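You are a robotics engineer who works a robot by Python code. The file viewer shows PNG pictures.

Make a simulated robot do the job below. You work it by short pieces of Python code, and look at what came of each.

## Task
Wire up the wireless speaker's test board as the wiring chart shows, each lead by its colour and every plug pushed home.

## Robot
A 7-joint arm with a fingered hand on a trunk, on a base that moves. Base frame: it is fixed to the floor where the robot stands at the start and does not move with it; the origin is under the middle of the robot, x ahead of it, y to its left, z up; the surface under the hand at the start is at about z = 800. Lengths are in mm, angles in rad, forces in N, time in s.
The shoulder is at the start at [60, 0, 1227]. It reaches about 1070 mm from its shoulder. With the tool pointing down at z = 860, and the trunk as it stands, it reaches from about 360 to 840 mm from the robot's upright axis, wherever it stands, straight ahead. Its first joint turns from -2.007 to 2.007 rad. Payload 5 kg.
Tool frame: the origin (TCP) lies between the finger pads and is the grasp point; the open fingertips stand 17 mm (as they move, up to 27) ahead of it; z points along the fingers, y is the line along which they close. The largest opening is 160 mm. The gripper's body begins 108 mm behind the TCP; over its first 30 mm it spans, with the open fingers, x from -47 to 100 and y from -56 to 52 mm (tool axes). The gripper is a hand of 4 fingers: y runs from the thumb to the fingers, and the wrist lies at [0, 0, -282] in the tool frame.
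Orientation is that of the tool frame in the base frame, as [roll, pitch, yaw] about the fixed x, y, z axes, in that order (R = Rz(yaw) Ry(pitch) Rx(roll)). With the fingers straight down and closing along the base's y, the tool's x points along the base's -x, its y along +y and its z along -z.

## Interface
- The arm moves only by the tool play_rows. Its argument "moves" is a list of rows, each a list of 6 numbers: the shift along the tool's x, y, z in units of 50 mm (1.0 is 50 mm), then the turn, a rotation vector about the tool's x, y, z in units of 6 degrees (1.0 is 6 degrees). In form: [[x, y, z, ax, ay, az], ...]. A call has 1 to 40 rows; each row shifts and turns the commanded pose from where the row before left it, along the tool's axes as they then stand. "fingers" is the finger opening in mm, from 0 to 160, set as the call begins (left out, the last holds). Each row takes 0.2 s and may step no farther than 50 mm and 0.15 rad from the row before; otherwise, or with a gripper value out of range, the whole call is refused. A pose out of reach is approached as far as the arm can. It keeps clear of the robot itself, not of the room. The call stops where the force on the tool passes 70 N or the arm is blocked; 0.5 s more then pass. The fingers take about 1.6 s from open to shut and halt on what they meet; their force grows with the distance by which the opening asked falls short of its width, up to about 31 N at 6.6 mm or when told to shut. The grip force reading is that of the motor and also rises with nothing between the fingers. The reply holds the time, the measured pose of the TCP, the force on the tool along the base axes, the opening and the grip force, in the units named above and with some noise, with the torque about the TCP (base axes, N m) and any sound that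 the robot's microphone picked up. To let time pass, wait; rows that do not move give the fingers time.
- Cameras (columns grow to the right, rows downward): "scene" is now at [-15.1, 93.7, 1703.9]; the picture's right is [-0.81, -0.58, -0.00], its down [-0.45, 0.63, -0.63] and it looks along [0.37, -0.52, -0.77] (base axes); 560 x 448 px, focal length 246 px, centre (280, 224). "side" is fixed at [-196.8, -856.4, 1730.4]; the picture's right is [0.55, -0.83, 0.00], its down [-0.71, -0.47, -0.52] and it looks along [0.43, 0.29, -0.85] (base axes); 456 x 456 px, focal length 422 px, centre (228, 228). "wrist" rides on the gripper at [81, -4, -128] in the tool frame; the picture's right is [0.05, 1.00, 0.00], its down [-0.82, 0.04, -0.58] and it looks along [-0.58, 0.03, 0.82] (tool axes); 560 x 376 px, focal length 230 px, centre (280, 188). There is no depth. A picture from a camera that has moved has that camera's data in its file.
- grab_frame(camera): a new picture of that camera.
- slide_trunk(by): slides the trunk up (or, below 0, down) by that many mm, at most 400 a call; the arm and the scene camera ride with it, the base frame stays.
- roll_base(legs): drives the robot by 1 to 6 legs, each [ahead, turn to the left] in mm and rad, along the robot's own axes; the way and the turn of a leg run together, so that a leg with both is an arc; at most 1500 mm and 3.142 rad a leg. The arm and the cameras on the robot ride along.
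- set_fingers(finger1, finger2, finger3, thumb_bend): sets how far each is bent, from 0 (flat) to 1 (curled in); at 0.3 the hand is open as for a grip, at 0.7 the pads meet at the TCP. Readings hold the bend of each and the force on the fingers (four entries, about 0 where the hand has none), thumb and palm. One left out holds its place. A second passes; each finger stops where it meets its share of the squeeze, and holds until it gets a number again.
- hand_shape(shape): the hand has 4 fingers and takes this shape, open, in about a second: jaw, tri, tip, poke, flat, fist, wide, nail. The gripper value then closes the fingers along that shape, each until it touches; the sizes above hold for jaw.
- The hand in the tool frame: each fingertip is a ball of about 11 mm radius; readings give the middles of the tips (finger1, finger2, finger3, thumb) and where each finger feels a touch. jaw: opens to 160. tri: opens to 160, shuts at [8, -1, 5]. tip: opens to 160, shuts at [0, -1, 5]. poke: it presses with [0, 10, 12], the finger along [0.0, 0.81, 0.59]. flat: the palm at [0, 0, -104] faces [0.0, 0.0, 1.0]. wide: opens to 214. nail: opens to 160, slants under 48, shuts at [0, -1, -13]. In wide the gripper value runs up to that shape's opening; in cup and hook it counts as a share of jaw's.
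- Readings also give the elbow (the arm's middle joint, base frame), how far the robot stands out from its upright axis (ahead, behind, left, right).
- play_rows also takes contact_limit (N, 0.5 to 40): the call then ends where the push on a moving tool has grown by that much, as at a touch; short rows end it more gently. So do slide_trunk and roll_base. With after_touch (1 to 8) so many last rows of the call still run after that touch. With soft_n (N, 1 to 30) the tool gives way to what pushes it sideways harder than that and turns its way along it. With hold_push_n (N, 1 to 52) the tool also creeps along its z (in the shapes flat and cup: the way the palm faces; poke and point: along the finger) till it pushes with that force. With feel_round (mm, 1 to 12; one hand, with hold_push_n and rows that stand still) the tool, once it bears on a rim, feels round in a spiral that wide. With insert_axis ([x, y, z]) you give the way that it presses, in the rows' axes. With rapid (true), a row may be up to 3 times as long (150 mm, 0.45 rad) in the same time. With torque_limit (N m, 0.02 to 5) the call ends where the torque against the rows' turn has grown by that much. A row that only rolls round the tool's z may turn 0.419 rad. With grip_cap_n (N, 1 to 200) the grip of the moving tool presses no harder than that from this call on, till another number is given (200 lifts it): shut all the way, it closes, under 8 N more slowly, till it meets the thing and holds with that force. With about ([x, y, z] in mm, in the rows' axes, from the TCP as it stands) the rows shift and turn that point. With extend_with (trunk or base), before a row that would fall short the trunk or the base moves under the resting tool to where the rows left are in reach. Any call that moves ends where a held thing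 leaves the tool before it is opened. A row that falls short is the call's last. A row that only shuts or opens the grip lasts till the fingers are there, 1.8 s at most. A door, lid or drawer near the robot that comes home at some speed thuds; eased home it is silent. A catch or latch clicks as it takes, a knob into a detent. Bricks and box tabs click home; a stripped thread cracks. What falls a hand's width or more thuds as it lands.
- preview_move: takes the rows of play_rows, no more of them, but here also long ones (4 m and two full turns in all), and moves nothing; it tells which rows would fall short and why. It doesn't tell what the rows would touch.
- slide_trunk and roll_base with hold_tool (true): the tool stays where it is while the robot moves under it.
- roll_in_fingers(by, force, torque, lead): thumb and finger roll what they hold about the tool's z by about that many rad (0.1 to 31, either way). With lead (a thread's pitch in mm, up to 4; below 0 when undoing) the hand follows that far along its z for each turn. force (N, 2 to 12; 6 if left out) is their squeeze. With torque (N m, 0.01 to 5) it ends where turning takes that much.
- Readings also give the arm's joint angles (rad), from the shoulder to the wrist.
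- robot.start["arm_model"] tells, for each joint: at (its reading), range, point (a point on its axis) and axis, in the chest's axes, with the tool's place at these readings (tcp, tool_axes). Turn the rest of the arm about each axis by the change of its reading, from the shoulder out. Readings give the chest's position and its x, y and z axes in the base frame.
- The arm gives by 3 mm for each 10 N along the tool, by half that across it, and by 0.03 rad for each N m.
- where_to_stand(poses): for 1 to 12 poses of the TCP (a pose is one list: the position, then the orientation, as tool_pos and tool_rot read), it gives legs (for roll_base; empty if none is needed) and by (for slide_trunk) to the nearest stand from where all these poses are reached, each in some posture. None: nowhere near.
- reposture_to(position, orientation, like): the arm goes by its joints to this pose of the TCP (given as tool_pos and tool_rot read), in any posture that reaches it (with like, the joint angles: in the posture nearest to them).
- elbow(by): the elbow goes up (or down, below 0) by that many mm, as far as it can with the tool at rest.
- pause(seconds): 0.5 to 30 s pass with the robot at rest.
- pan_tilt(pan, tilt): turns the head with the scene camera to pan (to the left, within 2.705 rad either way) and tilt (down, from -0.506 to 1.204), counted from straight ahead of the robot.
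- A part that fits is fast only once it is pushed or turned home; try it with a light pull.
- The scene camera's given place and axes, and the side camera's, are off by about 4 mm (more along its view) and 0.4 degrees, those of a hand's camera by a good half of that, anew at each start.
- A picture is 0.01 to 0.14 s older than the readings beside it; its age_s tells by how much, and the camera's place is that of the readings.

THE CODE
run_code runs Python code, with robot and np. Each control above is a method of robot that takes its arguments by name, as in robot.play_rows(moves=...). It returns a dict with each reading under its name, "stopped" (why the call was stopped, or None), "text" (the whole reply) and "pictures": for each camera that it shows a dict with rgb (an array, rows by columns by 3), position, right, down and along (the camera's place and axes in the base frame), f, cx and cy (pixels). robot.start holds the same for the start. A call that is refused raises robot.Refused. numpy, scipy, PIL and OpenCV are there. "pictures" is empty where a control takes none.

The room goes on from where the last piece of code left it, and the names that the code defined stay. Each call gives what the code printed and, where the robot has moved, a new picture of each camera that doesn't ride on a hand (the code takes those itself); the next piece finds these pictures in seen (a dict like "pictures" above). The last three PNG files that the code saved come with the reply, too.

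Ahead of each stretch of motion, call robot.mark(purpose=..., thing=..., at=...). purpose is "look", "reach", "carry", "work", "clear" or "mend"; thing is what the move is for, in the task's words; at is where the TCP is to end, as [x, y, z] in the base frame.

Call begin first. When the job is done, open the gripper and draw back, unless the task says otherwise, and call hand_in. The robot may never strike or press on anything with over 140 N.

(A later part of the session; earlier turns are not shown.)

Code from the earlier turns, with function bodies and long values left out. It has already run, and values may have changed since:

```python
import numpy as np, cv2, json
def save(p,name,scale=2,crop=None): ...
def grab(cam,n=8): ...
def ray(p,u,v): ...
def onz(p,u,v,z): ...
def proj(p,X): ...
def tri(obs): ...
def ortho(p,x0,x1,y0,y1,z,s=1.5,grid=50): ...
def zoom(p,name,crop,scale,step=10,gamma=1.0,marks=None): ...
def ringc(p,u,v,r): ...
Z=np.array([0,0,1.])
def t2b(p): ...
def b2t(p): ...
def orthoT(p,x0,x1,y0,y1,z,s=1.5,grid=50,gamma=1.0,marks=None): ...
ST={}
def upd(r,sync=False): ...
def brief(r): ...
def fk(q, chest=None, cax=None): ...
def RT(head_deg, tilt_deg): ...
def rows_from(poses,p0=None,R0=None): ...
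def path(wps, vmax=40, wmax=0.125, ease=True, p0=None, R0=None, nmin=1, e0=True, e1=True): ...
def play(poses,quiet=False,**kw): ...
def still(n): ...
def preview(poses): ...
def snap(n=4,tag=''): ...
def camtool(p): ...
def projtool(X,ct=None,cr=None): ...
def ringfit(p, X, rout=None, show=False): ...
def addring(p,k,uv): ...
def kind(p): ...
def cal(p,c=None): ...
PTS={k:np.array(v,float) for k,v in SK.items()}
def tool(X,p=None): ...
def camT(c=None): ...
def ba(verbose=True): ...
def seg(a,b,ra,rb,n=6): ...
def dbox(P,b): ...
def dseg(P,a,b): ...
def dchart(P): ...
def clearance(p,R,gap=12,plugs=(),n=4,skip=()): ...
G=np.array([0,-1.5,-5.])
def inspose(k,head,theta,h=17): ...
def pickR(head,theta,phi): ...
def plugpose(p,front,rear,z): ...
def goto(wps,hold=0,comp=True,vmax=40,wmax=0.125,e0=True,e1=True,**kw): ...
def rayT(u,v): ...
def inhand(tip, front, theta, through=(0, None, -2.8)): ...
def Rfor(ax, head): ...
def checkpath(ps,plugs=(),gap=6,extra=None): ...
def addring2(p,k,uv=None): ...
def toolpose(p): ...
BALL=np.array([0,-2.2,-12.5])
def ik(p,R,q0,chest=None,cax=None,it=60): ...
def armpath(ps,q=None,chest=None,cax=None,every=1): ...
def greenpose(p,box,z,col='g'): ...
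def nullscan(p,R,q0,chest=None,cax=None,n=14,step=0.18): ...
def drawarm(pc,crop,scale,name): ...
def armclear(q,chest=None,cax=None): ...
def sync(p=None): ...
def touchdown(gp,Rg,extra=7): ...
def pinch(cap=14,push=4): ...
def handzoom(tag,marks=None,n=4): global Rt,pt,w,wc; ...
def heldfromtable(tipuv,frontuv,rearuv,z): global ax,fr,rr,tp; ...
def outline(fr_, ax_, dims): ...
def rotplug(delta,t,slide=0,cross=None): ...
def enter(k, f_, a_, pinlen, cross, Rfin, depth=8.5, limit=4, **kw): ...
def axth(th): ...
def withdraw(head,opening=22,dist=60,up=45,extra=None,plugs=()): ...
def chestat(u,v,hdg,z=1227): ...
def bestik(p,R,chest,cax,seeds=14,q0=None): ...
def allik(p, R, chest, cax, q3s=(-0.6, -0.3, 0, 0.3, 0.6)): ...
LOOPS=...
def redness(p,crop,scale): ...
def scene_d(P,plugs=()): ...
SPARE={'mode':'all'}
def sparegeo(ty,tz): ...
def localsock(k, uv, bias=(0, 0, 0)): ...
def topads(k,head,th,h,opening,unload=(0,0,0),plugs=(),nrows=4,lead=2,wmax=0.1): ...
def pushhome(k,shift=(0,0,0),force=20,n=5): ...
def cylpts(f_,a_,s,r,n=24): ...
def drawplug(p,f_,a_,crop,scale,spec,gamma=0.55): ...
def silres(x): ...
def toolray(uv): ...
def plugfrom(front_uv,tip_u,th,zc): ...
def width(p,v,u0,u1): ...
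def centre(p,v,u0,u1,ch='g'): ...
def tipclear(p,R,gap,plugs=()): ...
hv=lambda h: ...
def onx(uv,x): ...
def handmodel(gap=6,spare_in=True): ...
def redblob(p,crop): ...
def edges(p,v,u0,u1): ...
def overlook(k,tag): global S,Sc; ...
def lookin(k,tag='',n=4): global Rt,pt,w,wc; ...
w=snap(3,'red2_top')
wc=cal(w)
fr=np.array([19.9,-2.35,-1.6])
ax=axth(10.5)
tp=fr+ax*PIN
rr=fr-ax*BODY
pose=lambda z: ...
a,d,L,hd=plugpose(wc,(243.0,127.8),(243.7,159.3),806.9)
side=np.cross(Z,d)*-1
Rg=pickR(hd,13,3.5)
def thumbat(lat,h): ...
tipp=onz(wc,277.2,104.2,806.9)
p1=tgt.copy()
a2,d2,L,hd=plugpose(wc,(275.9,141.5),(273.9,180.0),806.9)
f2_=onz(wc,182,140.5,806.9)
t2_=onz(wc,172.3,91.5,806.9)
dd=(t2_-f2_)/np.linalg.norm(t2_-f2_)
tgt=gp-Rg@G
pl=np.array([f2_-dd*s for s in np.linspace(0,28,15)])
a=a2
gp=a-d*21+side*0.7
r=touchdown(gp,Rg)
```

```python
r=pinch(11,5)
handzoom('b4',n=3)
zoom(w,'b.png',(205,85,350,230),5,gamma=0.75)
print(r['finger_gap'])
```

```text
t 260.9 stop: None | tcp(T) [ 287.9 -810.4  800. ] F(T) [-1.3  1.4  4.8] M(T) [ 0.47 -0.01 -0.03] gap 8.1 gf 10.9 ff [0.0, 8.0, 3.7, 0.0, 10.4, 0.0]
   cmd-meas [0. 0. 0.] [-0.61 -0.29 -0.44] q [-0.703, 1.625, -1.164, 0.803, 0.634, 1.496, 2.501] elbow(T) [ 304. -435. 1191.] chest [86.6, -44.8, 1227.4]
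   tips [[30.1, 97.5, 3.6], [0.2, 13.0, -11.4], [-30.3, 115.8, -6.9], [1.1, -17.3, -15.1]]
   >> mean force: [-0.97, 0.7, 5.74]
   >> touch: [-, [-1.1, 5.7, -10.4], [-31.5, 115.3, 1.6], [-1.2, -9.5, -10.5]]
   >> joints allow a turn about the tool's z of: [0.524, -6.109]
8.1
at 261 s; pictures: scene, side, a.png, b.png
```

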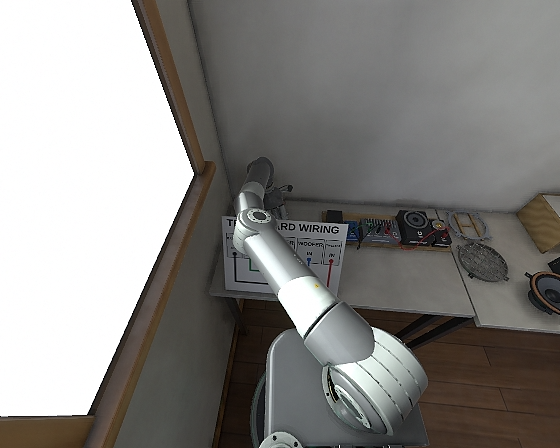

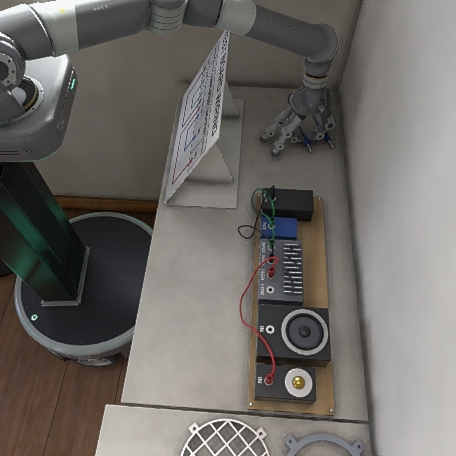

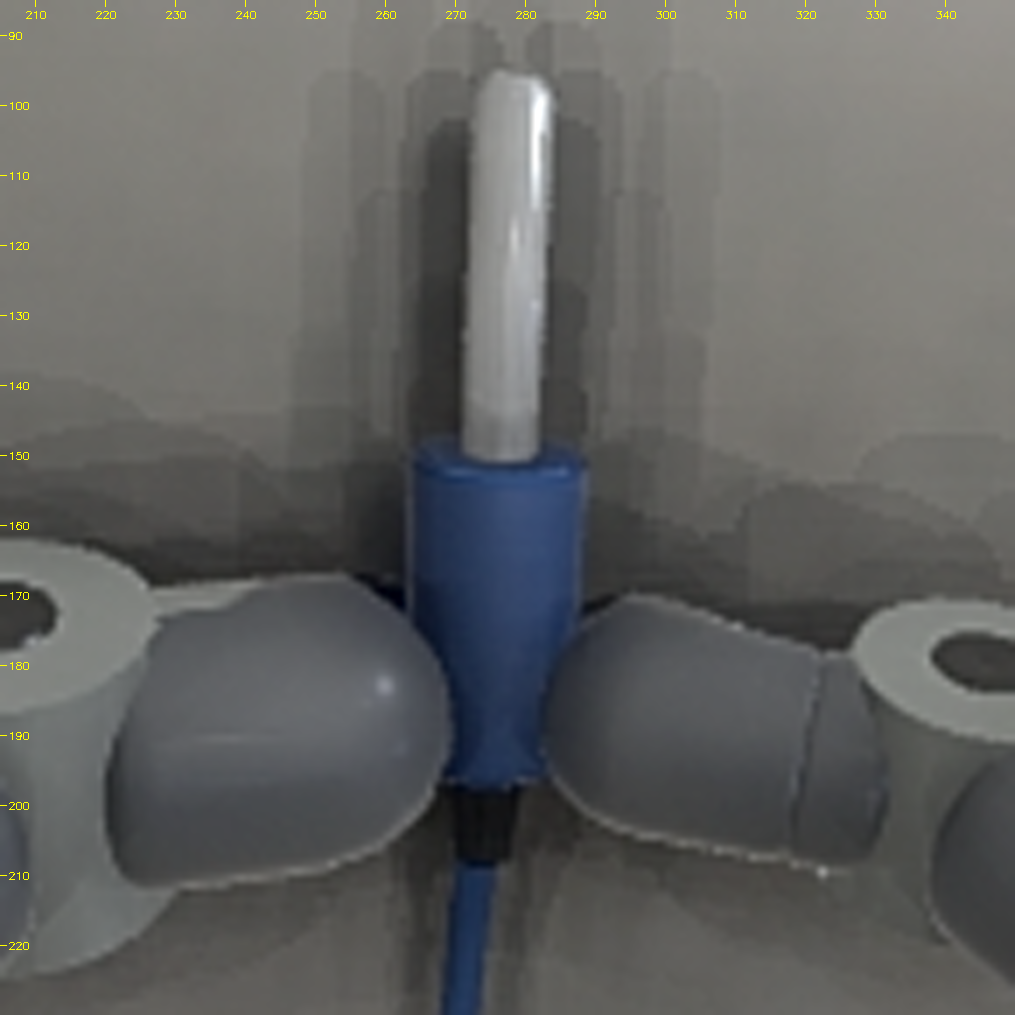

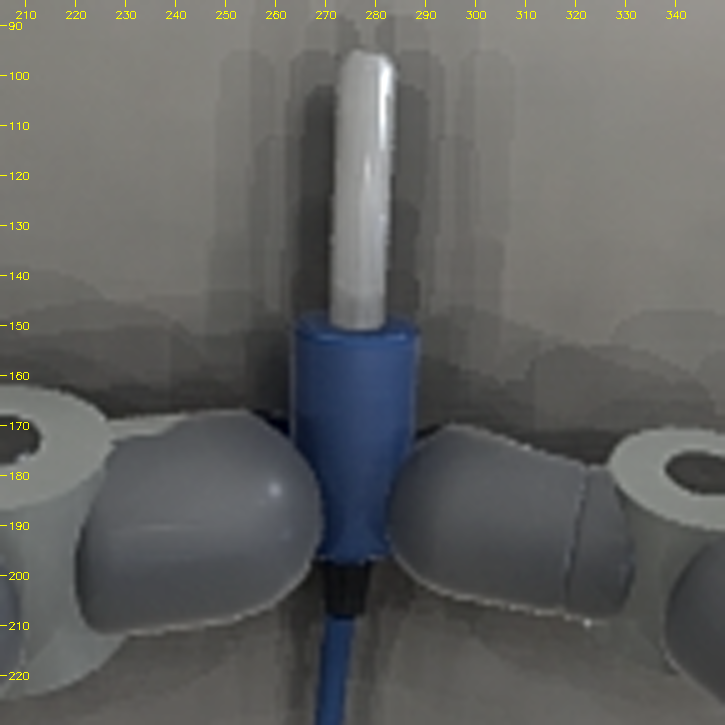

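```python
robot.mark(purpose='carry',thing='blue plug',at=[float(x) for x in t2b(PTS['low']+[0,0,50])])
p0,R0=ST['pc'].copy(),ST['Rc'].copy()
r=play([(p0+Z*k,R0) for k in (4,11,22,36)])
handzoom('b5',n=4);save(w,'w.png',2)
```

```text
t 262.2 stop: None | tcp(T) [ 288.3 -811.4  834.2] F(T) [-0.3 -0.2  0.3] M(T) [0.   0.   0.01] gap 7.6 gf 10.6 ff [0.1, 7.6, 0.0, 0.0, 8.3, 0.0]
   cmd-meas [-0.4  0.9  1.8] [-0.06 -0.17 -0.39] q [-0.731, 1.567, -1.168, 0.866, 0.609, 1.513, 2.468] elbow(T) [ 314. -431. 1214.] chest [87.1, -45.1, 1227.4]
   tips [[30.0, 95.5, 3.4], [0.2, 13.0, -11.4], [-30.2, 99.6, 2.6], [1.1, -17.3, -15.1]]
   >> touch: [-, [-0.3, 6.5, -10.1], -, [-0.6, -6.6, -12.0]]
   >> joints allow a turn about the tool's z of: [0.698, -6.109]
at 262 s; pictures: scene, side, a.png, w.png
```

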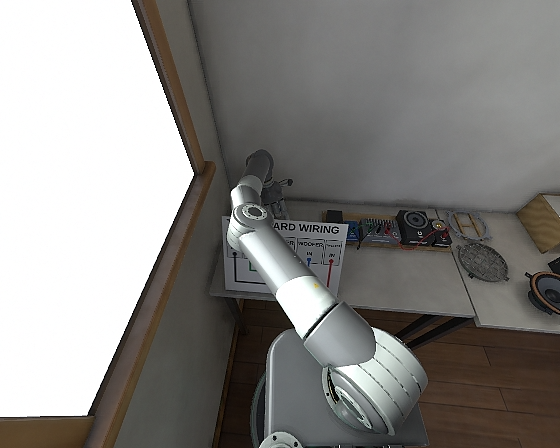

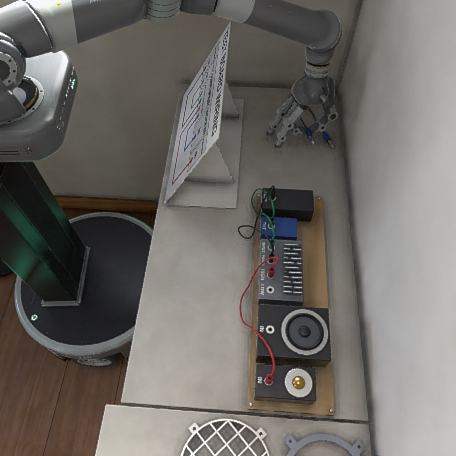

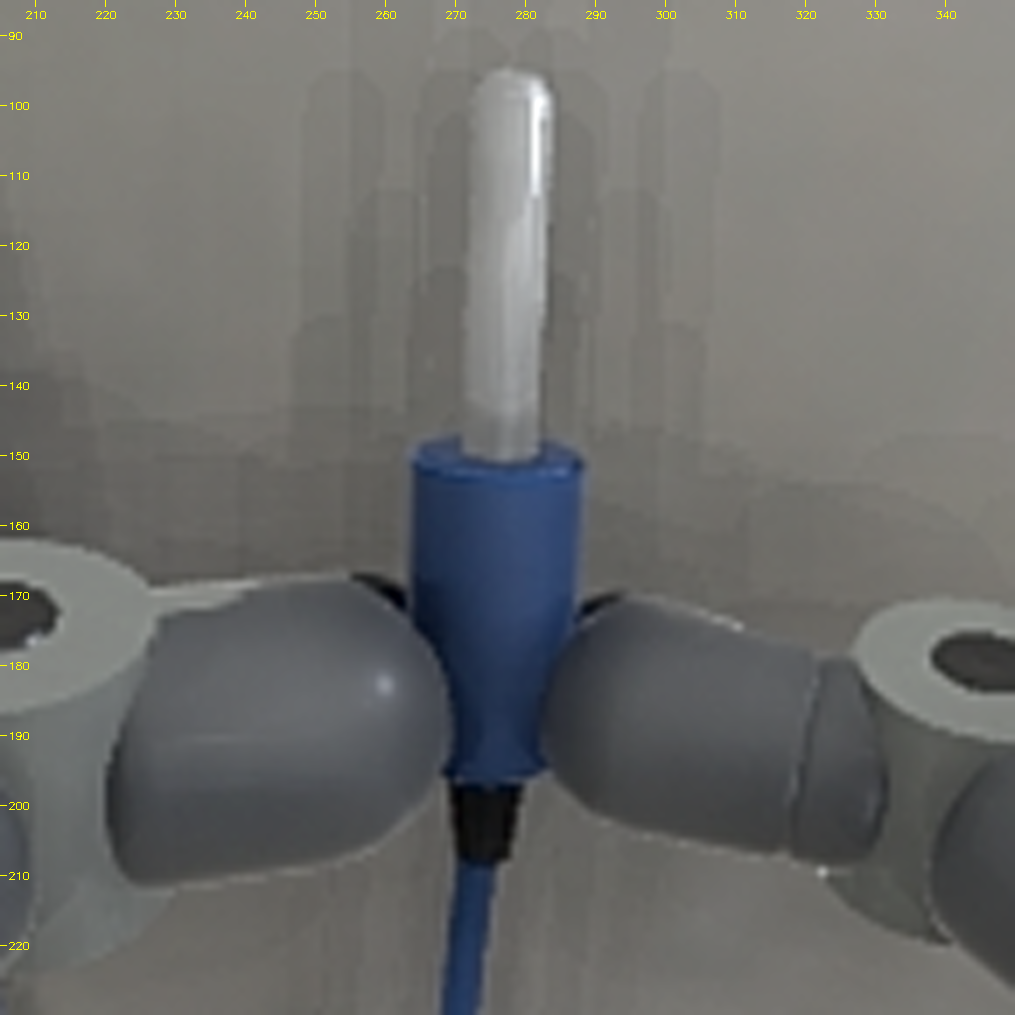

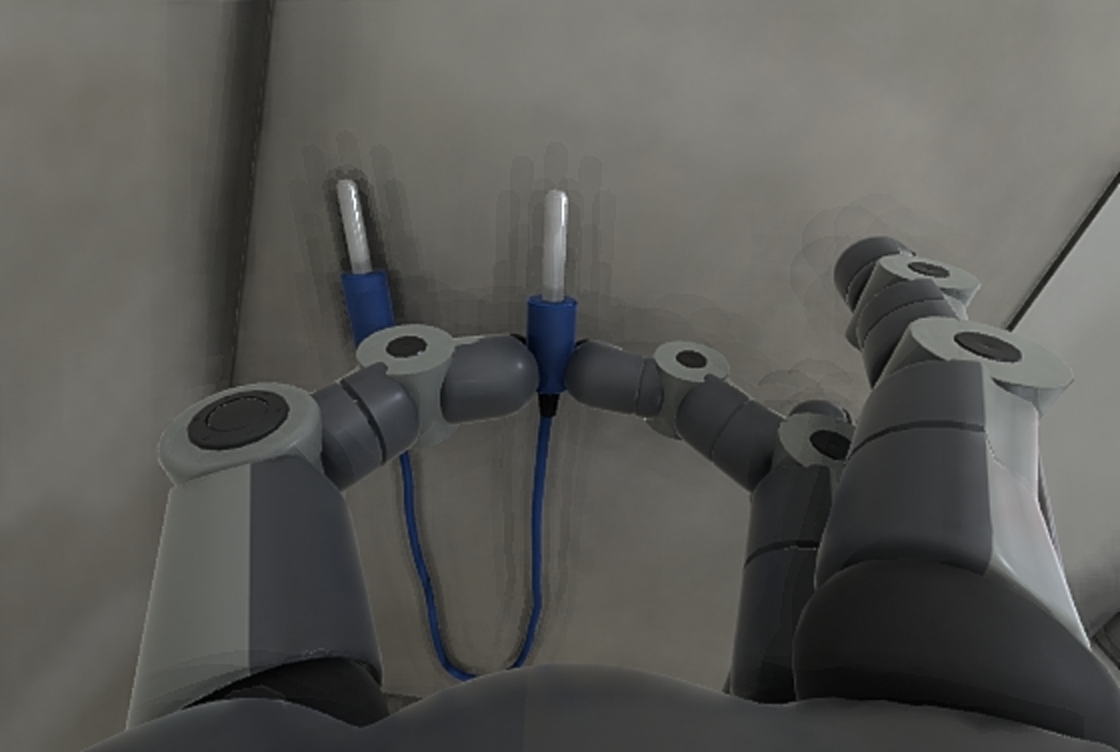

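```python
print(fr,ax,tp,rr)
print(projtool(np.array([tp,fr,rr]),*camT()).round(1))
print('loop end',b2t(onz(wc,235,340,801.5)).round())
import inspect
print({k:np.array(v).round().tolist() for k,v in LOOPS.items()})
```

```text
[19.9  -2.35 -1.6 ] [ 0.98325491 -0.014       0.18223553] [49.39764723 -2.77        3.86706576] [-7.04118447 -1.9664     -6.5932534 ]
[[277.2  95.7]
 [275.6 150.5]
 [274.5 192.4]]
loop end [ 489. -788.  802.]
{'green': [[-41, -716, 880], [-35, -716, 900], [0, -705, 915], [25, -675, 890], [30, -645, 840], [0, -635, 825], [-35, -660, 855], [-60, -690, 890], [-90, -712, 910], [-107, -716, 890]], 'black': [[32, -717, 890], [32, -714, 925], [10, -680, 915], [-30, -640, 860], [-50, -610, 830], [-20, -600, 850], [-30, -650, 900], [-90, -700, 935], [-135, -718, 930], [-142, -718, 890]], 'red': [[-177, -718, 890], [-165, -728, 920], [-155, -705, 915], [-185, -670, 880], [-250, -650, 850], [-300, -660, 860], [-340, -700, 905], [-385, -725, 930], [-409, -719, 895]]}
at 262 s; pictures: none, as the robot has not moved
```

```python
fr=np.array([19.9,-2.2,-1.6]);ax=axth(10.3);ax[1]=-0.008;ax/=np.linalg.norm(ax);tp=fr+ax*30;rr=fr-ax*27.4
print(projtool(np.array([tp,fr,rr]),*camT()).round(1))
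plugs=('high','pow','inp','rec','bat','twe')
sk=('loop_red','loop_black','loop_green')
SPARE['mode']='full'
for lean in (60,75,90,105,120,135,150,165,180):
    R=Rfor(ax,lean);row=[]
    for dep in (0,8,12,16,20,30):
        p=t2b(PTS['low']-[0,0,dep])-R@tp
        c=clearance(p,R,8,plugs,1,sk)[0];row.append((dep,)+c)
    print(lean,row)
```

```text
[[277.8  95.7]
 [275.9 150.5]
 [274.4 192.3]]
60 [(0, -11.0, 'f2', 'p_pow'), (8, -11.0, 'f2', 'p_pow'), (12, -14.0, 'spare', 'fins'), (16, -18.0, 'spare', 'fins'), (20, -22.0, 'spare', 'fins'), (30, -31.0, 'spare', 'fins')]
75 [(0, -9.0, 'tips', 'p_high'), (8, -10.0, 'spare', 'fins'), (12, -14.0, 'spare', 'fins'), (16, -15.0, 'spare', 'fins'), (20, -15.0, 'spare', 'fins'), (30, -21.0, 'spare', 'm_inp')]
90 [(0, -8.0, 'spare', 'p_inp'), (8, -8.0, 'spare', 'p_inp'), (12, -8.0, 'spare', 'p_inp'), (16, -8.0, 'spare', 'p_inp'), (20, -11.0, 'spare', 'm_inp'), (30, -21.0, 'spare', 'm_inp')]
105 [(0, 6.0, 'spare', 'p_inp'), (8, 1.0, 'spare', 'm_inp'), (12, -3.0, 'spare', 'm_inp'), (16, -7.0, 'spare', 'm_inp'), (20, -11.0, 'spare', 'm_inp'), (30, -16.0, 'spare', 'm_inp')]
120 [(0, 15.0, 'tips', 'p_high'), (8, 10.0, 'hubs', 'm_woo'), (12, 6.0, 'hubs', 'm_woo'), (16, 2.0, 'hubs', 'm_woo'), (20, -2.0, 'hubs', 'm_woo'), (30, -12.0, 'hubs', 'm_woo')]
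135 [(0, 16.0, 'hubs', 'woocone'), (8, 9.0, 'hubs', 'woocone'), (12, 6.0, 'hubs', 'm_woo'), (16, 2.0, 'hubs', 'm_woo'), (20, -2.0, 'hubs', 'm_woo'), (30, -11.0, 'hubs', 'm_woo')]
150 [(0, 16.0, 'hubs', 'woocone'), (8, 8.0, 'thumb', 'woocone'), (12, 4.0, 'thumb', 'woocone'), (16, 0.0, 'thumb', 'woocone'), (20, -4.0, 'thumb', 'woocone'), (30, -14.0, 'thumb', 'woocone')]
165 [(0, -18.0, 'cam', 'm_woo'), (8, -18.0, 'cam', 'm_woo'), (12, -18.0, 'cam', 'm_woo'), (16, -18.0, 'cam', 'm_woo'), (20, -18.0, 'cam', 'm_woo'), (30, -24.0, 'body', 'm_woo')]
180 [(0, -32.0, 'cam', 'm_woo'), (8, -32.0, 'body', 'p_twe'), (12, -34.0, 'body', 'p_twe'), (16, -37.0, 'body', 'p_twe'), (20, -39.0, 'body', 'p_twe'), (30, -40.0, 'body', 'p_twe')]
at 262 s; pictures: none, as the robot has not moved
```

```python
for k_,pl_ in (('high',('pow','inp')),('low',plugs)):
  for lean in (118,123,128):
    R=Rfor(ax,lean);row=[]
    for dep in (12,19):
        p=t2b(PTS[k_]-[0,0,dep])-R@tp
        row.append((dep,clearance(p,R,8,pl_,3,sk)))
    print(k_,lean,row)
print(handmodel(8)['thumb'].round(0));print(handmodel(8)['hubs'].round(0))
print('push')
for mode in ('out','full'):
  SPARE['mode']=mode
  for th in (25,35,45,55,65,75):
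    row=[]
    for lean in (105,115,125,135,150,165,180):
        R=Rfor(axth(th),lean);p=t2b(PTS['low']+[0,0,22])-R@BALL
        c=clearance(p,R,12,plugs,1,sk)[0];row.append((lean,int(c[0]),c[1],c[2]))
    print(mode,th,row)
SPARE['mode']='out'
```

```text
high 118 [(12, [(7.0, 'spare', 'm_inp'), (9.0, 'thumb', 'm_woo'), (14.0, 'tips', 'p_pow')]), (19, [(2.0, 'thumb', 'm_woo'), (5.0, 'spare', 'm_inp'), (8.0, 'cam', 'table')])]
high 123 [(12, [(9.0, 'thumb', 'm_woo'), (14.0, 'spare', 'm_inp'), (15.0, 'cam', 'table')]), (19, [(2.0, 'thumb', 'm_woo'), (8.0, 'cam', 'table'), (12.0, 'spare', 'm_inp')])]
high 128 [(12, [(9.0, 'thumb', 'm_woo'), (15.0, 'cam', 'table'), (16.0, 'hubs', 'fins')]), (19, [(2.0, 'thumb', 'm_woo'), (8.0, 'cam', 'table'), (11.0, 'hubs', 'fins')])]
low 118 [(12, [(6.0, 'hubs', 'm_woo'), (7.0, 'spare', 'm_inp'), (9.0, 'thumb', 'm_woo')]), (19, [(-1.0, 'hubs', 'm_woo'), (2.0, 'thumb', 'm_woo'), (5.0, 'spare', 'm_inp')])]
low 123 [(12, [(6.0, 'hubs', 'm_woo'), (9.0, 'thumb', 'm_woo'), (10.0, 'hubs', 'woocone')]), (19, [(-1.0, 'hubs', 'm_woo'), (2.0, 'thumb', 'm_woo'), (7.0, 'hubs', 'woocone')])]
low 128 [(12, [(6.0, 'hubs', 'm_woo'), (8.0, 'hubs', 'woocone'), (9.0, 'thumb', 'm_woo')]), (19, [(-1.0, 'hubs', 'm_woo'), (2.0, 'thumb', 'm_woo'), (4.0, 'hubs', 'woocone')])]
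[[   0.  -40.  -23.   12.]
 [   0.  -45.  -30.   12.]
 [   0.  -50.  -37.   13.]
 [   0.  -55.  -45.   13.]
 [   0.  -60.  -52.   14.]
 [   0.  -65.  -59.   14.]
 [  -7.  -65.  -59.   15.]
 [   0.  -65.  -59.   15.]
 [   7.  -65.  -59.   15.]
 [   0.  -65.  -59.   15.]
 [   0.  -60.  -72.   16.]
 [   0.  -54.  -85.   17.]
 [   0.  -49.  -99.   17.]
 [   0.  -43. -112.   18.]
 [   0.  -38. -125.   19.]]
[[ -7. -40. -23.  12.]
 [  0. -40. -23.  12.]
 [  7. -40. -23.  12.]
 [ -4.  36. -20.  11.]
 [  0.  36. -20.  11.]
 [  4.  36. -20.  11.]]
push
out 25 [(105, -8, 'hubs', 'm_woo'), (115, -8, 'hubs', 'm_woo'), (125, -8, 'hubs', 'm_woo'), (135, -7, 'hubs', 'm_woo'), (150, -1, 'hubs', 'm_woo'), (165, -17, 'cam', 'm_woo'), (180, -28, 'cam', 'm_woo')]
out 35 [(105, -6, 'hubs', 'm_woo'), (115, -6, 'hubs', 'm_woo'), (125, -6, 'hubs', 'm_woo'), (135, -5, 'hubs', 'm_woo'), (150, 0, 'hubs', 'm_woo'), (165, -13, 'cam', 'm_woo'), (180, -13, 'cam', 'm_woo')]
out 45 [(105, -6, 'tips', 'p_high'), (115, -4, 'hubs', 'm_woo'), (125, -4, 'hubs', 'm_woo'), (135, -3, 'hubs', 'm_woo'), (150, 1, 'hubs', 'm_woo'), (165, 3, 'tips', 'fins'), (180, 2, 'hubs', 'fins')]
out 55 [(105, -6, 'tips', 'p_high'), (115, -2, 'hubs', 'm_woo'), (125, -2, 'hubs', 'm_woo'), (135, -1, 'hubs', 'm_woo'), (150, 3, 'hubs', 'm_woo'), (165, 3, 'tips', 'fins'), (180, 3, 'hubs', 'fins')]
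out 65 [(105, -7, 'tips', 'p_high'), (115, -1, 'hubs', 'p_high'), (125, 0, 'hubs', 'm_woo'), (135, 1, 'hubs', 'm_woo'), (150, 5, 'hubs', 'm_woo'), (165, 3, 'tips', 'fins'), (180, 3, 'tips', 'fins')]
out 75 [(105, -8, 'spare', 'p_inp'), (115, -2, 'hubs', 'p_high'), (125, 2, 'hubs', 'm_woo'), (135, 3, 'hubs', 'm_woo'), (150, 4, 'tips', 'fins'), (165, 3, 'tips', 'fins'), (180, 3, 'tips', 'fins')]
full 25 [(105, -15, 'spare', 'm_inp'), (115, -8, 'hubs', 'm_woo'), (125, -8, 'hubs', 'm_woo'), (135, -7, 'hubs', 'm_woo'), (150, -1, 'hubs', 'm_woo'), (165, -17, 'cam', 'm_woo'), (180, -28, 'cam', 'm_woo')]
full 35 [(105, -9, 'spare', 'm_inp'), (115, -6, 'hubs', 'm_woo'), (125, -6, 'hubs', 'm_woo'), (135, -5, 'hubs', 'm_woo'), (150, 0, 'hubs', 'm_woo'), (165, -13, 'cam', 'm_woo'), (180, -13, 'cam', 'm_woo')]
full 45 [(105, -7, 'spare', 'p_inp'), (115, -4, 'hubs', 'm_woo'), (125, -4, 'hubs', 'm_woo'), (135, -3, 'hubs', 'm_woo'), (150, 1, 'hubs', 'm_woo'), (165, 3, 'tips', 'fins'), (180, 2, 'hubs', 'fins')]
full 55 [(105, -9, 'spare', 'p_inp'), (115, -8, 'spare', 'p_inp'), (125, -2, 'hubs', 'm_woo'), (135, -1, 'hubs', 'm_woo'), (150, 3, 'hubs', 'm_woo'), (165, 3, 'tips', 'fins'), (180, 3, 'hubs', 'fins')]
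full 65 [(105, -9, 'spare', 'p_inp'), (115, -8, 'spare', 'p_inp'), (125, 0, 'hubs', 'm_woo'), (135, 1, 'hubs', 'm_woo'), (150, 5, 'hubs', 'm_woo'), (165, 3, 'tips', 'fins'), (180, 3, 'tips', 'fins')]
full 75 [(105, -10, 'spare', 'p_inp'), (115, -7, 'spare', 'p_inp'), (125, 2, 'hubs', 'm_woo'), (135, 3, 'hubs', 'm_woo'), (150, 4, 'tips', 'fins'), (165, 3, 'tips', 'fins'), (180, 3, 'tips', 'fins')]
at 262 s; pictures: none, as the robot has not moved
```

```python
sync(w)
wps=[(t2b([268,-800,940]),RT(190,8)),(t2b([228,-778,1090]),RT(181,0)),(t2b([198,-775,1230]),RT(170,-12)),(t2b([160,-775,1350]),RT(160,-28))]
ps=path(wps,vmax=36,wmax=0.1)
print(len(ps)); armpath(ps); preview(ps)
```

```text
17
arm: [(53, 'wallB', np.float64(0.0)), (57, 'wallB', np.float64(0.0)), (63, 'wallB', np.float64(0.0)), (69, 'wallB', np.float64(0.0)), (74, 'wallB', np.float64(0.0)), (78, 'wallB', np.float64(0.0)), (82, 'wallB', np.float64(0.0)), (84, 'wallB', np.float64(0.0)), (84, 'wallB', np.float64(0.0)), (86, 'wallB', np.float64(0.0)), (89, 'wallB', np.float64(0.0)), (94, 'wallB', np.float64(0.0)), (101, 'wallB', np.float64(0.0)), (110, 'wallB', np.float64(0.0)), (121, 'wallB', np.float64(0.0)), (128, 'wallB', np.float64(0.0)), (132, 'wallB', np.float64(0.0))] 
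 q end [-0.55  0.71 -1.29  1.16  0.42  2.17  2.35] elbow [ 184. -373. 1514.] wrist [  36. -730. 1599.]
every row is in reach
fingertips at the last pose, as now bent (base frame): [[476.0, -506.0, 1332.0], [508.0, -584.0, 1361.0], [527.0, -492.0, 1361.0], [511.0, -613.0, 1363.0]]
at 262 s; pictures: scene, side
```

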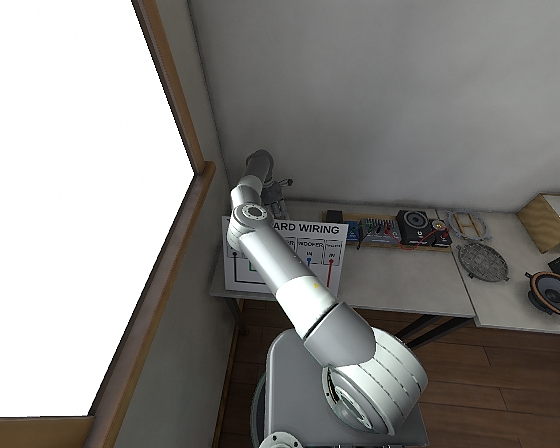

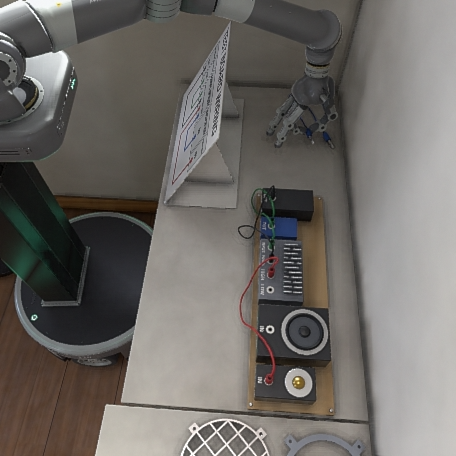

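```python
r=play(ps,grip_cap_n=15)
handzoom('b6',n=3);save(w,'w.png',2)
S=grab('side',3);save(S,'s.png',2)
```

```text
t 266.1 stop: None | tcp(T) [ 158.5 -770.7 1351.1] F(T) [ 0.4  0.1 -0.9] M(T) [ 0.   -0.01 -0.05] gap 7.2 gf 15.0 ff [0.0, 10.8, 0.1, 0.0, 11.6, 0.0]
   cmd-meas [ 1.5 -4.3 -1.1] [ 0.05  0.06 -0.2 ] q [-0.55, 0.7, -1.285, 1.168, 0.412, 2.162, 2.353] elbow(T) [ 183. -369. 1519.] chest [87.1, -45.2, 1227.7]
   tips [[30.0, 95.5, 3.4], [0.2, 13.0, -11.4], [-30.6, 94.2, 4.6], [1.1, -17.3, -15.1]]
   >> touch: [-, [-0.2, 4.8, -10.4], -, [-0.5, -8.3, -11.6]]
   >> joints allow a turn about the tool's z of: [1.222, -5.934]
at 267 s; pictures: scene, side, a.png, w.png, s.png
```

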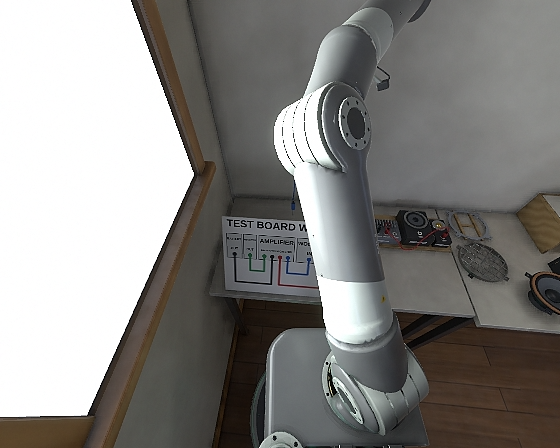

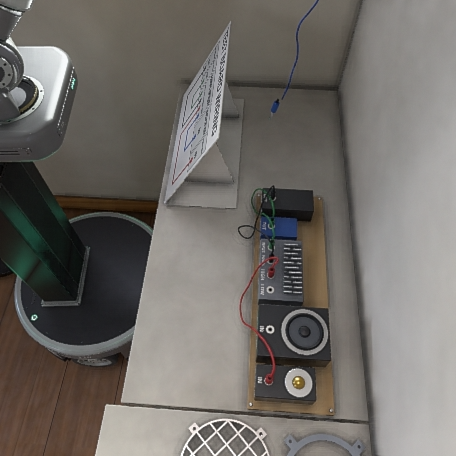

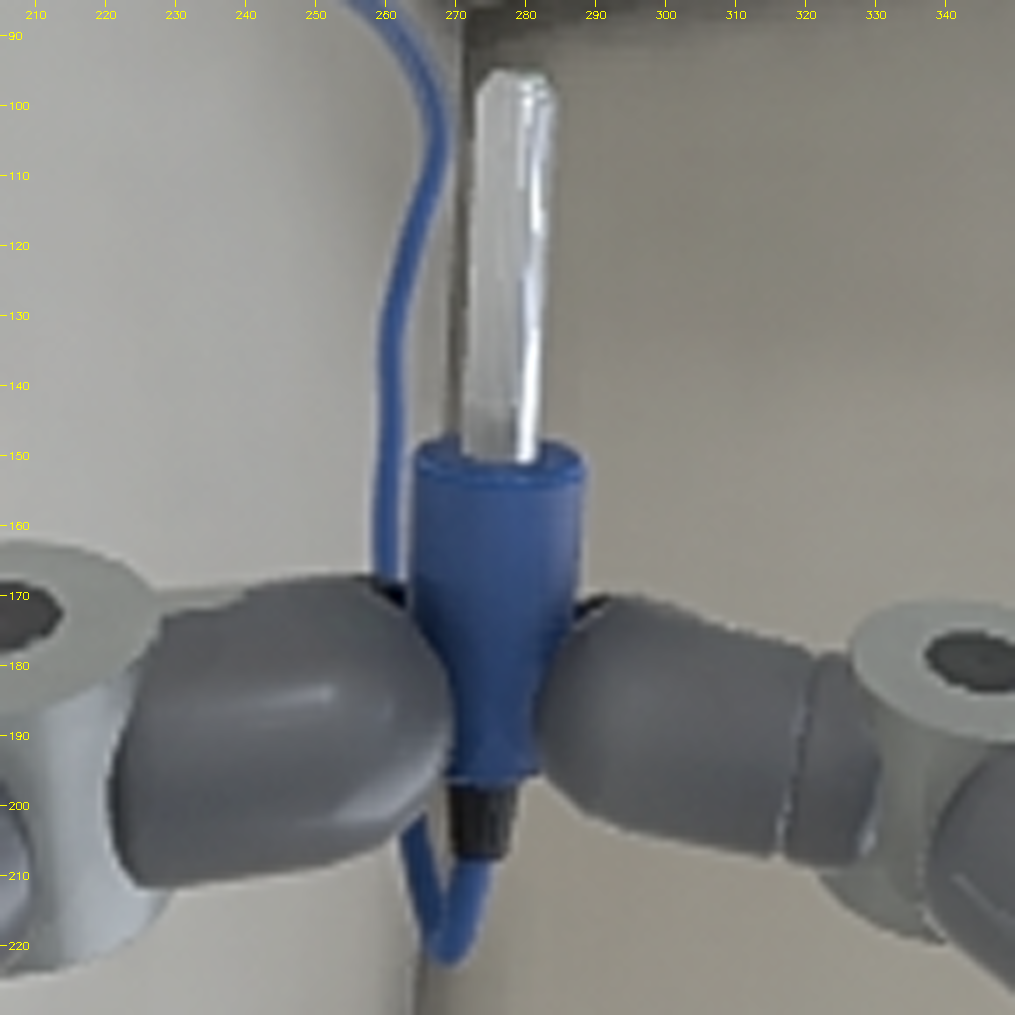

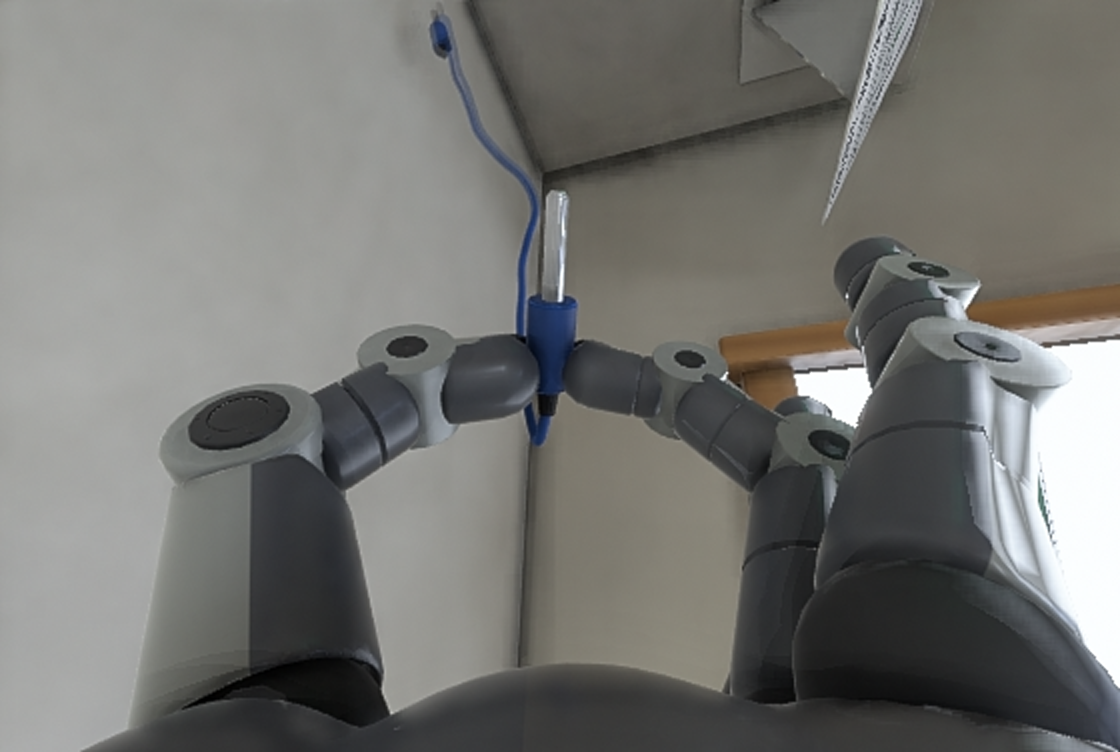

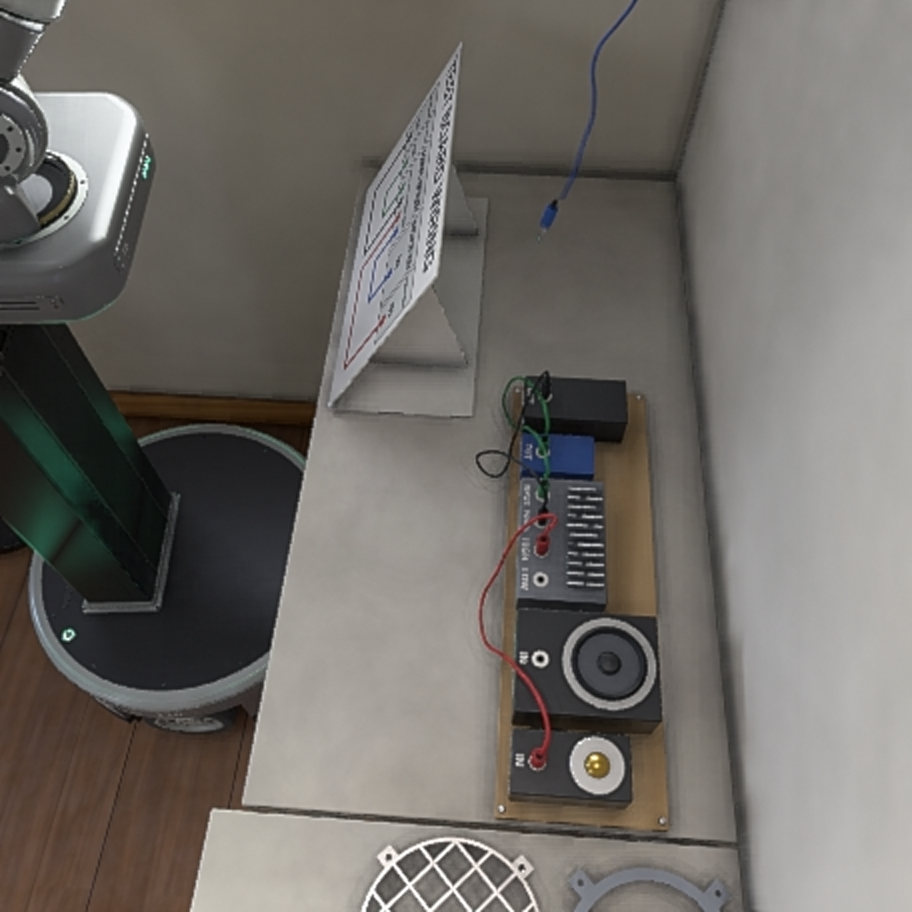

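```python
S=grab('side',1);C=grab('scene',1);Sc=cal(S);Cc=cal(C)
zoom(S,'s.png',(240,60,320,140),10,gamma=0.7);zoom(C,'c.png',(260,160,340,240),10,gamma=0.7)
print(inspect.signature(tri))
```

```text
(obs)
at 270 s; pictures: s.png, c.png
```

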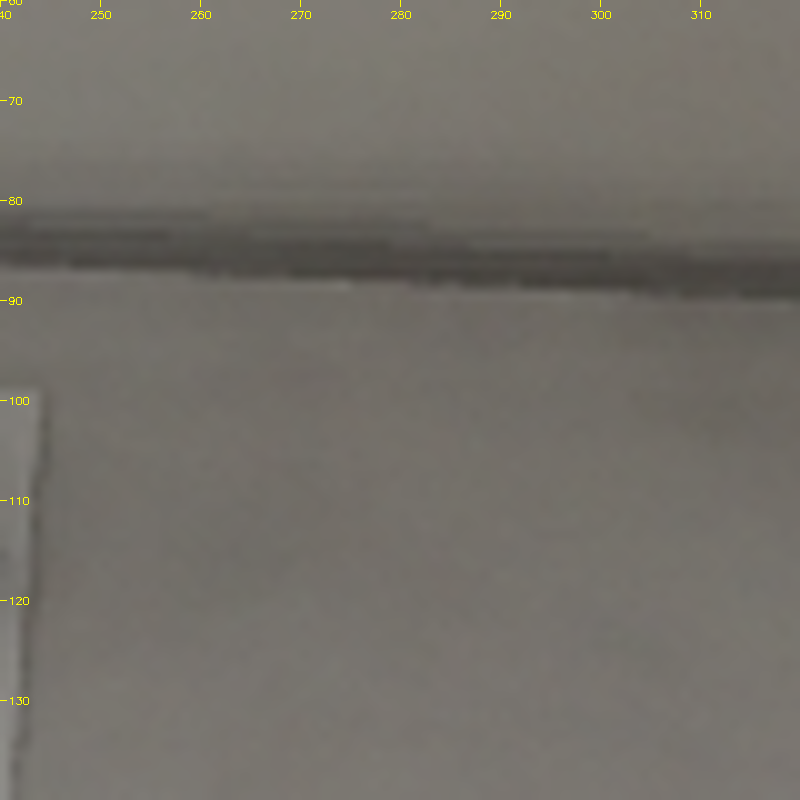

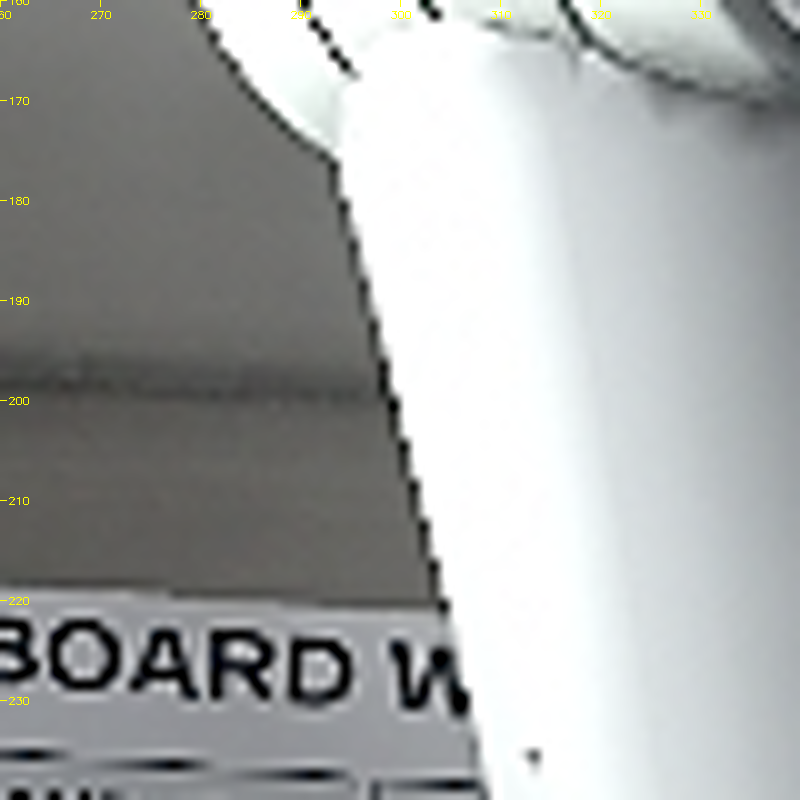

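```python
import time
from PIL import Image
ims=[];obs=[]
for i in range(8):
    S=robot.grab_frame(camera='side');W_=robot.grab_frame(camera='wrist')
    s_=S['pictures']['side'];w_=W_['pictures']['wrist'];obs.append((S.get('time'),s_,w_))
    ims.append(np.vstack([s_['rgb'][0:220,200:400],w_['rgb'][0:220,170:370]]))
    time.sleep(0.12)
print([o[0] for o in obs])
Image.fromarray(np.hstack(ims).astype(np.uint8)).save('s.png')
```

```text
[None, None, None, None, None, None, None, None]
at 274 s; pictures: s.png
```

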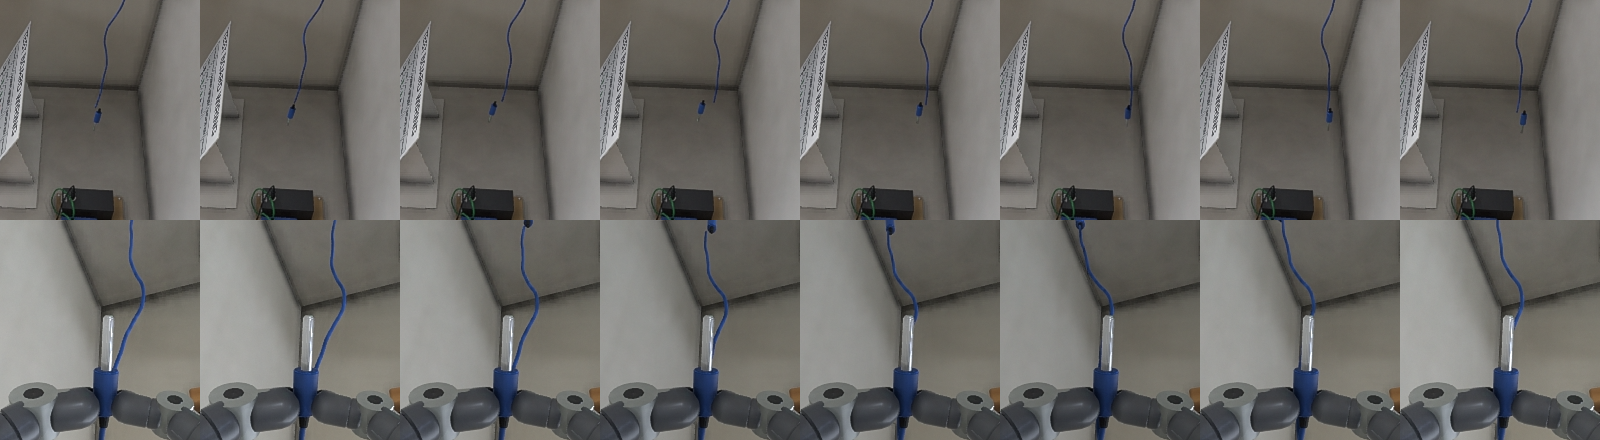

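```python
r=upd(robot.pause(seconds=3))
ims=[];pts=[]
for i in range(8):
    s_=robot.grab_frame(camera='side')['pictures']['side']
    ims.append(s_['rgb'][60:160,270:350]);time.sleep(0.13)
Image.fromarray(np.hstack(ims).astype(np.uint8)).resize((1920,300),Image.BICUBIC).save('s.png')
Sc=cal(s_)
for z in (880,900,920,940,960):
    print(z,b2t(onz(Sc,309,130,z)).round())
```

```text
880 [ 254. -812.  880.]
900 [ 234. -809.  900.]
920 [ 214. -805.  920.]
940 [ 195. -801.  940.]
960 [ 175. -797.  960.]
at 281 s; pictures: scene, side, s.png
```

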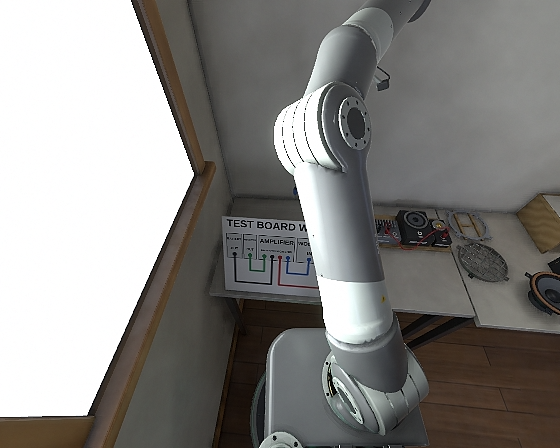

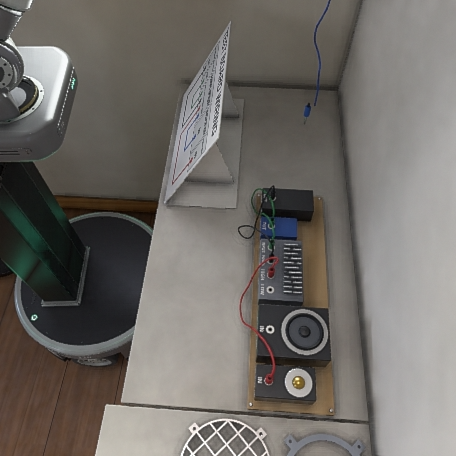

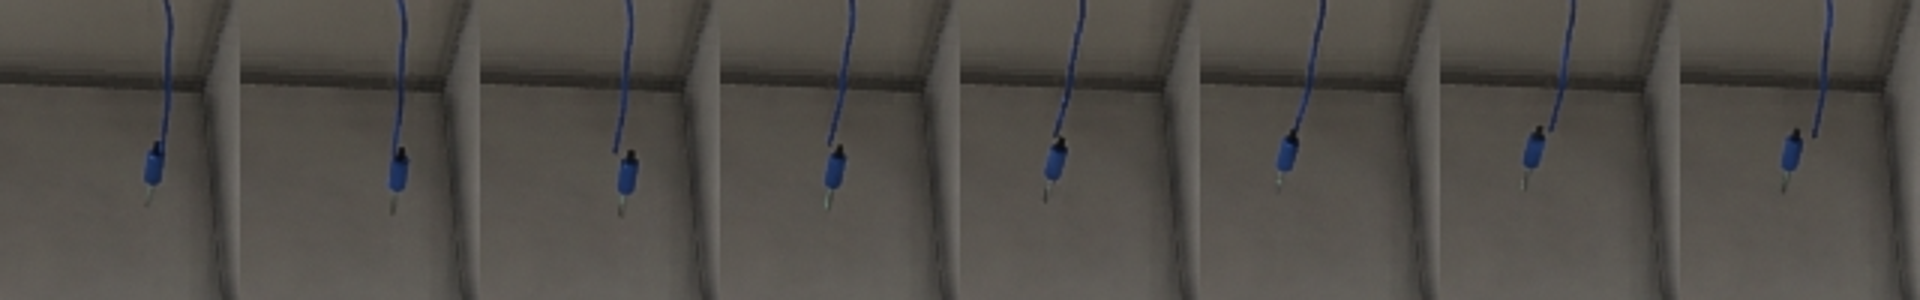

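```python
sync()
wps=[(t2b([0,-770,1382]),RT(148,-42)),(t2b([-190,-735,1385]),RT(134,-58)),(t2b([-345,-625,1360]),RT(120,-70)),(t2b([-420,-530,1285]),RT(113,-74)),(t2b([-430,-508,1210]),RT(111,-75)),(t2b([-385,-505,1135]),RT(110,-76)),(t2b([-280,-530,1045]),RT(112,-77))]
ps=path(wps,vmax=36,wmax=0.1)
print(len(ps));armpath(ps,every=3)
for p_,R_ in ps[::2]:
    h_=b2t(R_[:,2]);h_[2]=0;h_/=np.linalg.norm(h_);f_=b2t(p_)+h_*53-[0,0,420]
    D=scene_d(f_[None],plugs);k_=min(D,key=lambda k:D[k][0]);print(f_.round(),k_,D[k_].round(),end=' ; ')
preview(ps)
```

```text
30
arm: [(138, 'wallB', np.float64(0.0)), (169, 'wallB', np.float64(0.0)), (206, 'wallB', np.float64(0.0)), (258, 'wallB', np.float64(0.0)), (332, 'wallB', np.float64(0.0)), (385, 'chart', np.float64(0.0)), (390, 'chart', np.float64(0.0)), (389, 'chart', np.float64(0.0)), (362, 'table', np.float64(0.0)), (285, 'table', np.float64(0.0))] 
 q end [ 0.82  0.94 -0.63  2.04  0.86  2.29  1.05] elbow [-178. -373. 1432.] wrist [-383. -276. 1108.]
[ 196. -792.  934.] wallB [130.] ; [ 136. -796.  949.] m_bat [114.] ; [  63. -798.  961.] p_bat [92.] ; [ -11. -796.  963.] p_bat [96.] ; [ -84. -787.  965.] p_inp [86.] ; [-157. -772.  965.] loop_red [61.] ; [-223. -743.  960.] p_high [67.] ; [-282. -701.  950.] loop_red [70.] ; [-336. -655.  933.] loop_red [49.] ; [-379. -607.  900.] m_woo [91.] ; [-404. -570.  845.] table [45.] ; [-409. -557.  776.] table [-6.] ; [-369. -555.  717.] table [53.] ; [-319. -562.  666.] table [104.] ; [-271. -576.  631.] table [139.] ; every row is in reach
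fingertips at the last pose, as now bent (base frame): [[72.0, -520.0, 1013.0], [14.0, -579.0, 1046.0], [82.0, -530.0, 1072.0], [-8.0, -600.0, 1047.0]]
at 284 s; pictures: scene, side
```

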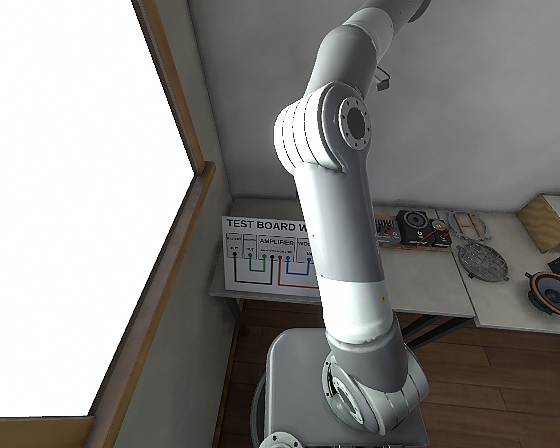

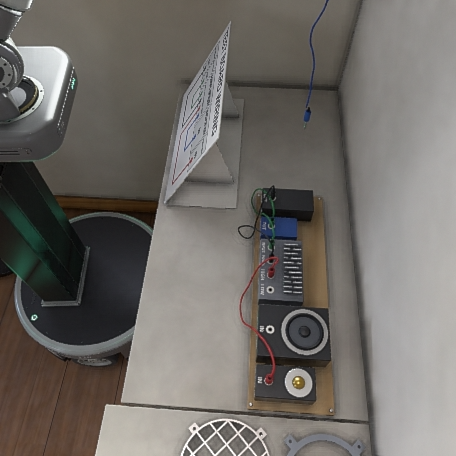

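```python
r=play(ps)
handzoom('b7',n=3);save(w,'w.png',2)
S=grab('side',3);save(S,'s.png',2)
```

```text
t 294.0 stop: None | tcp(T) [-279.6 -525.6 1043. ] F(T) [ 0.6 -0.2 -0.2] M(T) [ 0.03 -0.01  0.01] gap 7.1 gf 14.6 ff [0.0, 10.8, 0.0, 0.0, 11.5, 0.0]
   cmd-meas [-0.4 -4.4  2. ] [0.01 0.14 0.25] q [0.822, 0.935, -0.63, 2.044, 0.859, 2.286, 1.04] elbow(T) [-181. -371. 1431.] chest [83.9, -46.2, 1225.8]
   tips [[30.0, 95.5, 3.4], [0.2, 12.2, -11.9], [-30.6, 94.2, 4.6], [1.1, -17.3, -15.1]]
   >> touch: [-, [-0.6, 5.3, -9.5], -, [0.7, -7.6, -11.7]]
   >> joints allow a turn about the tool's z of: [2.269, -4.712]
at 294 s; pictures: scene, side, a.png, w.png, s.png
```

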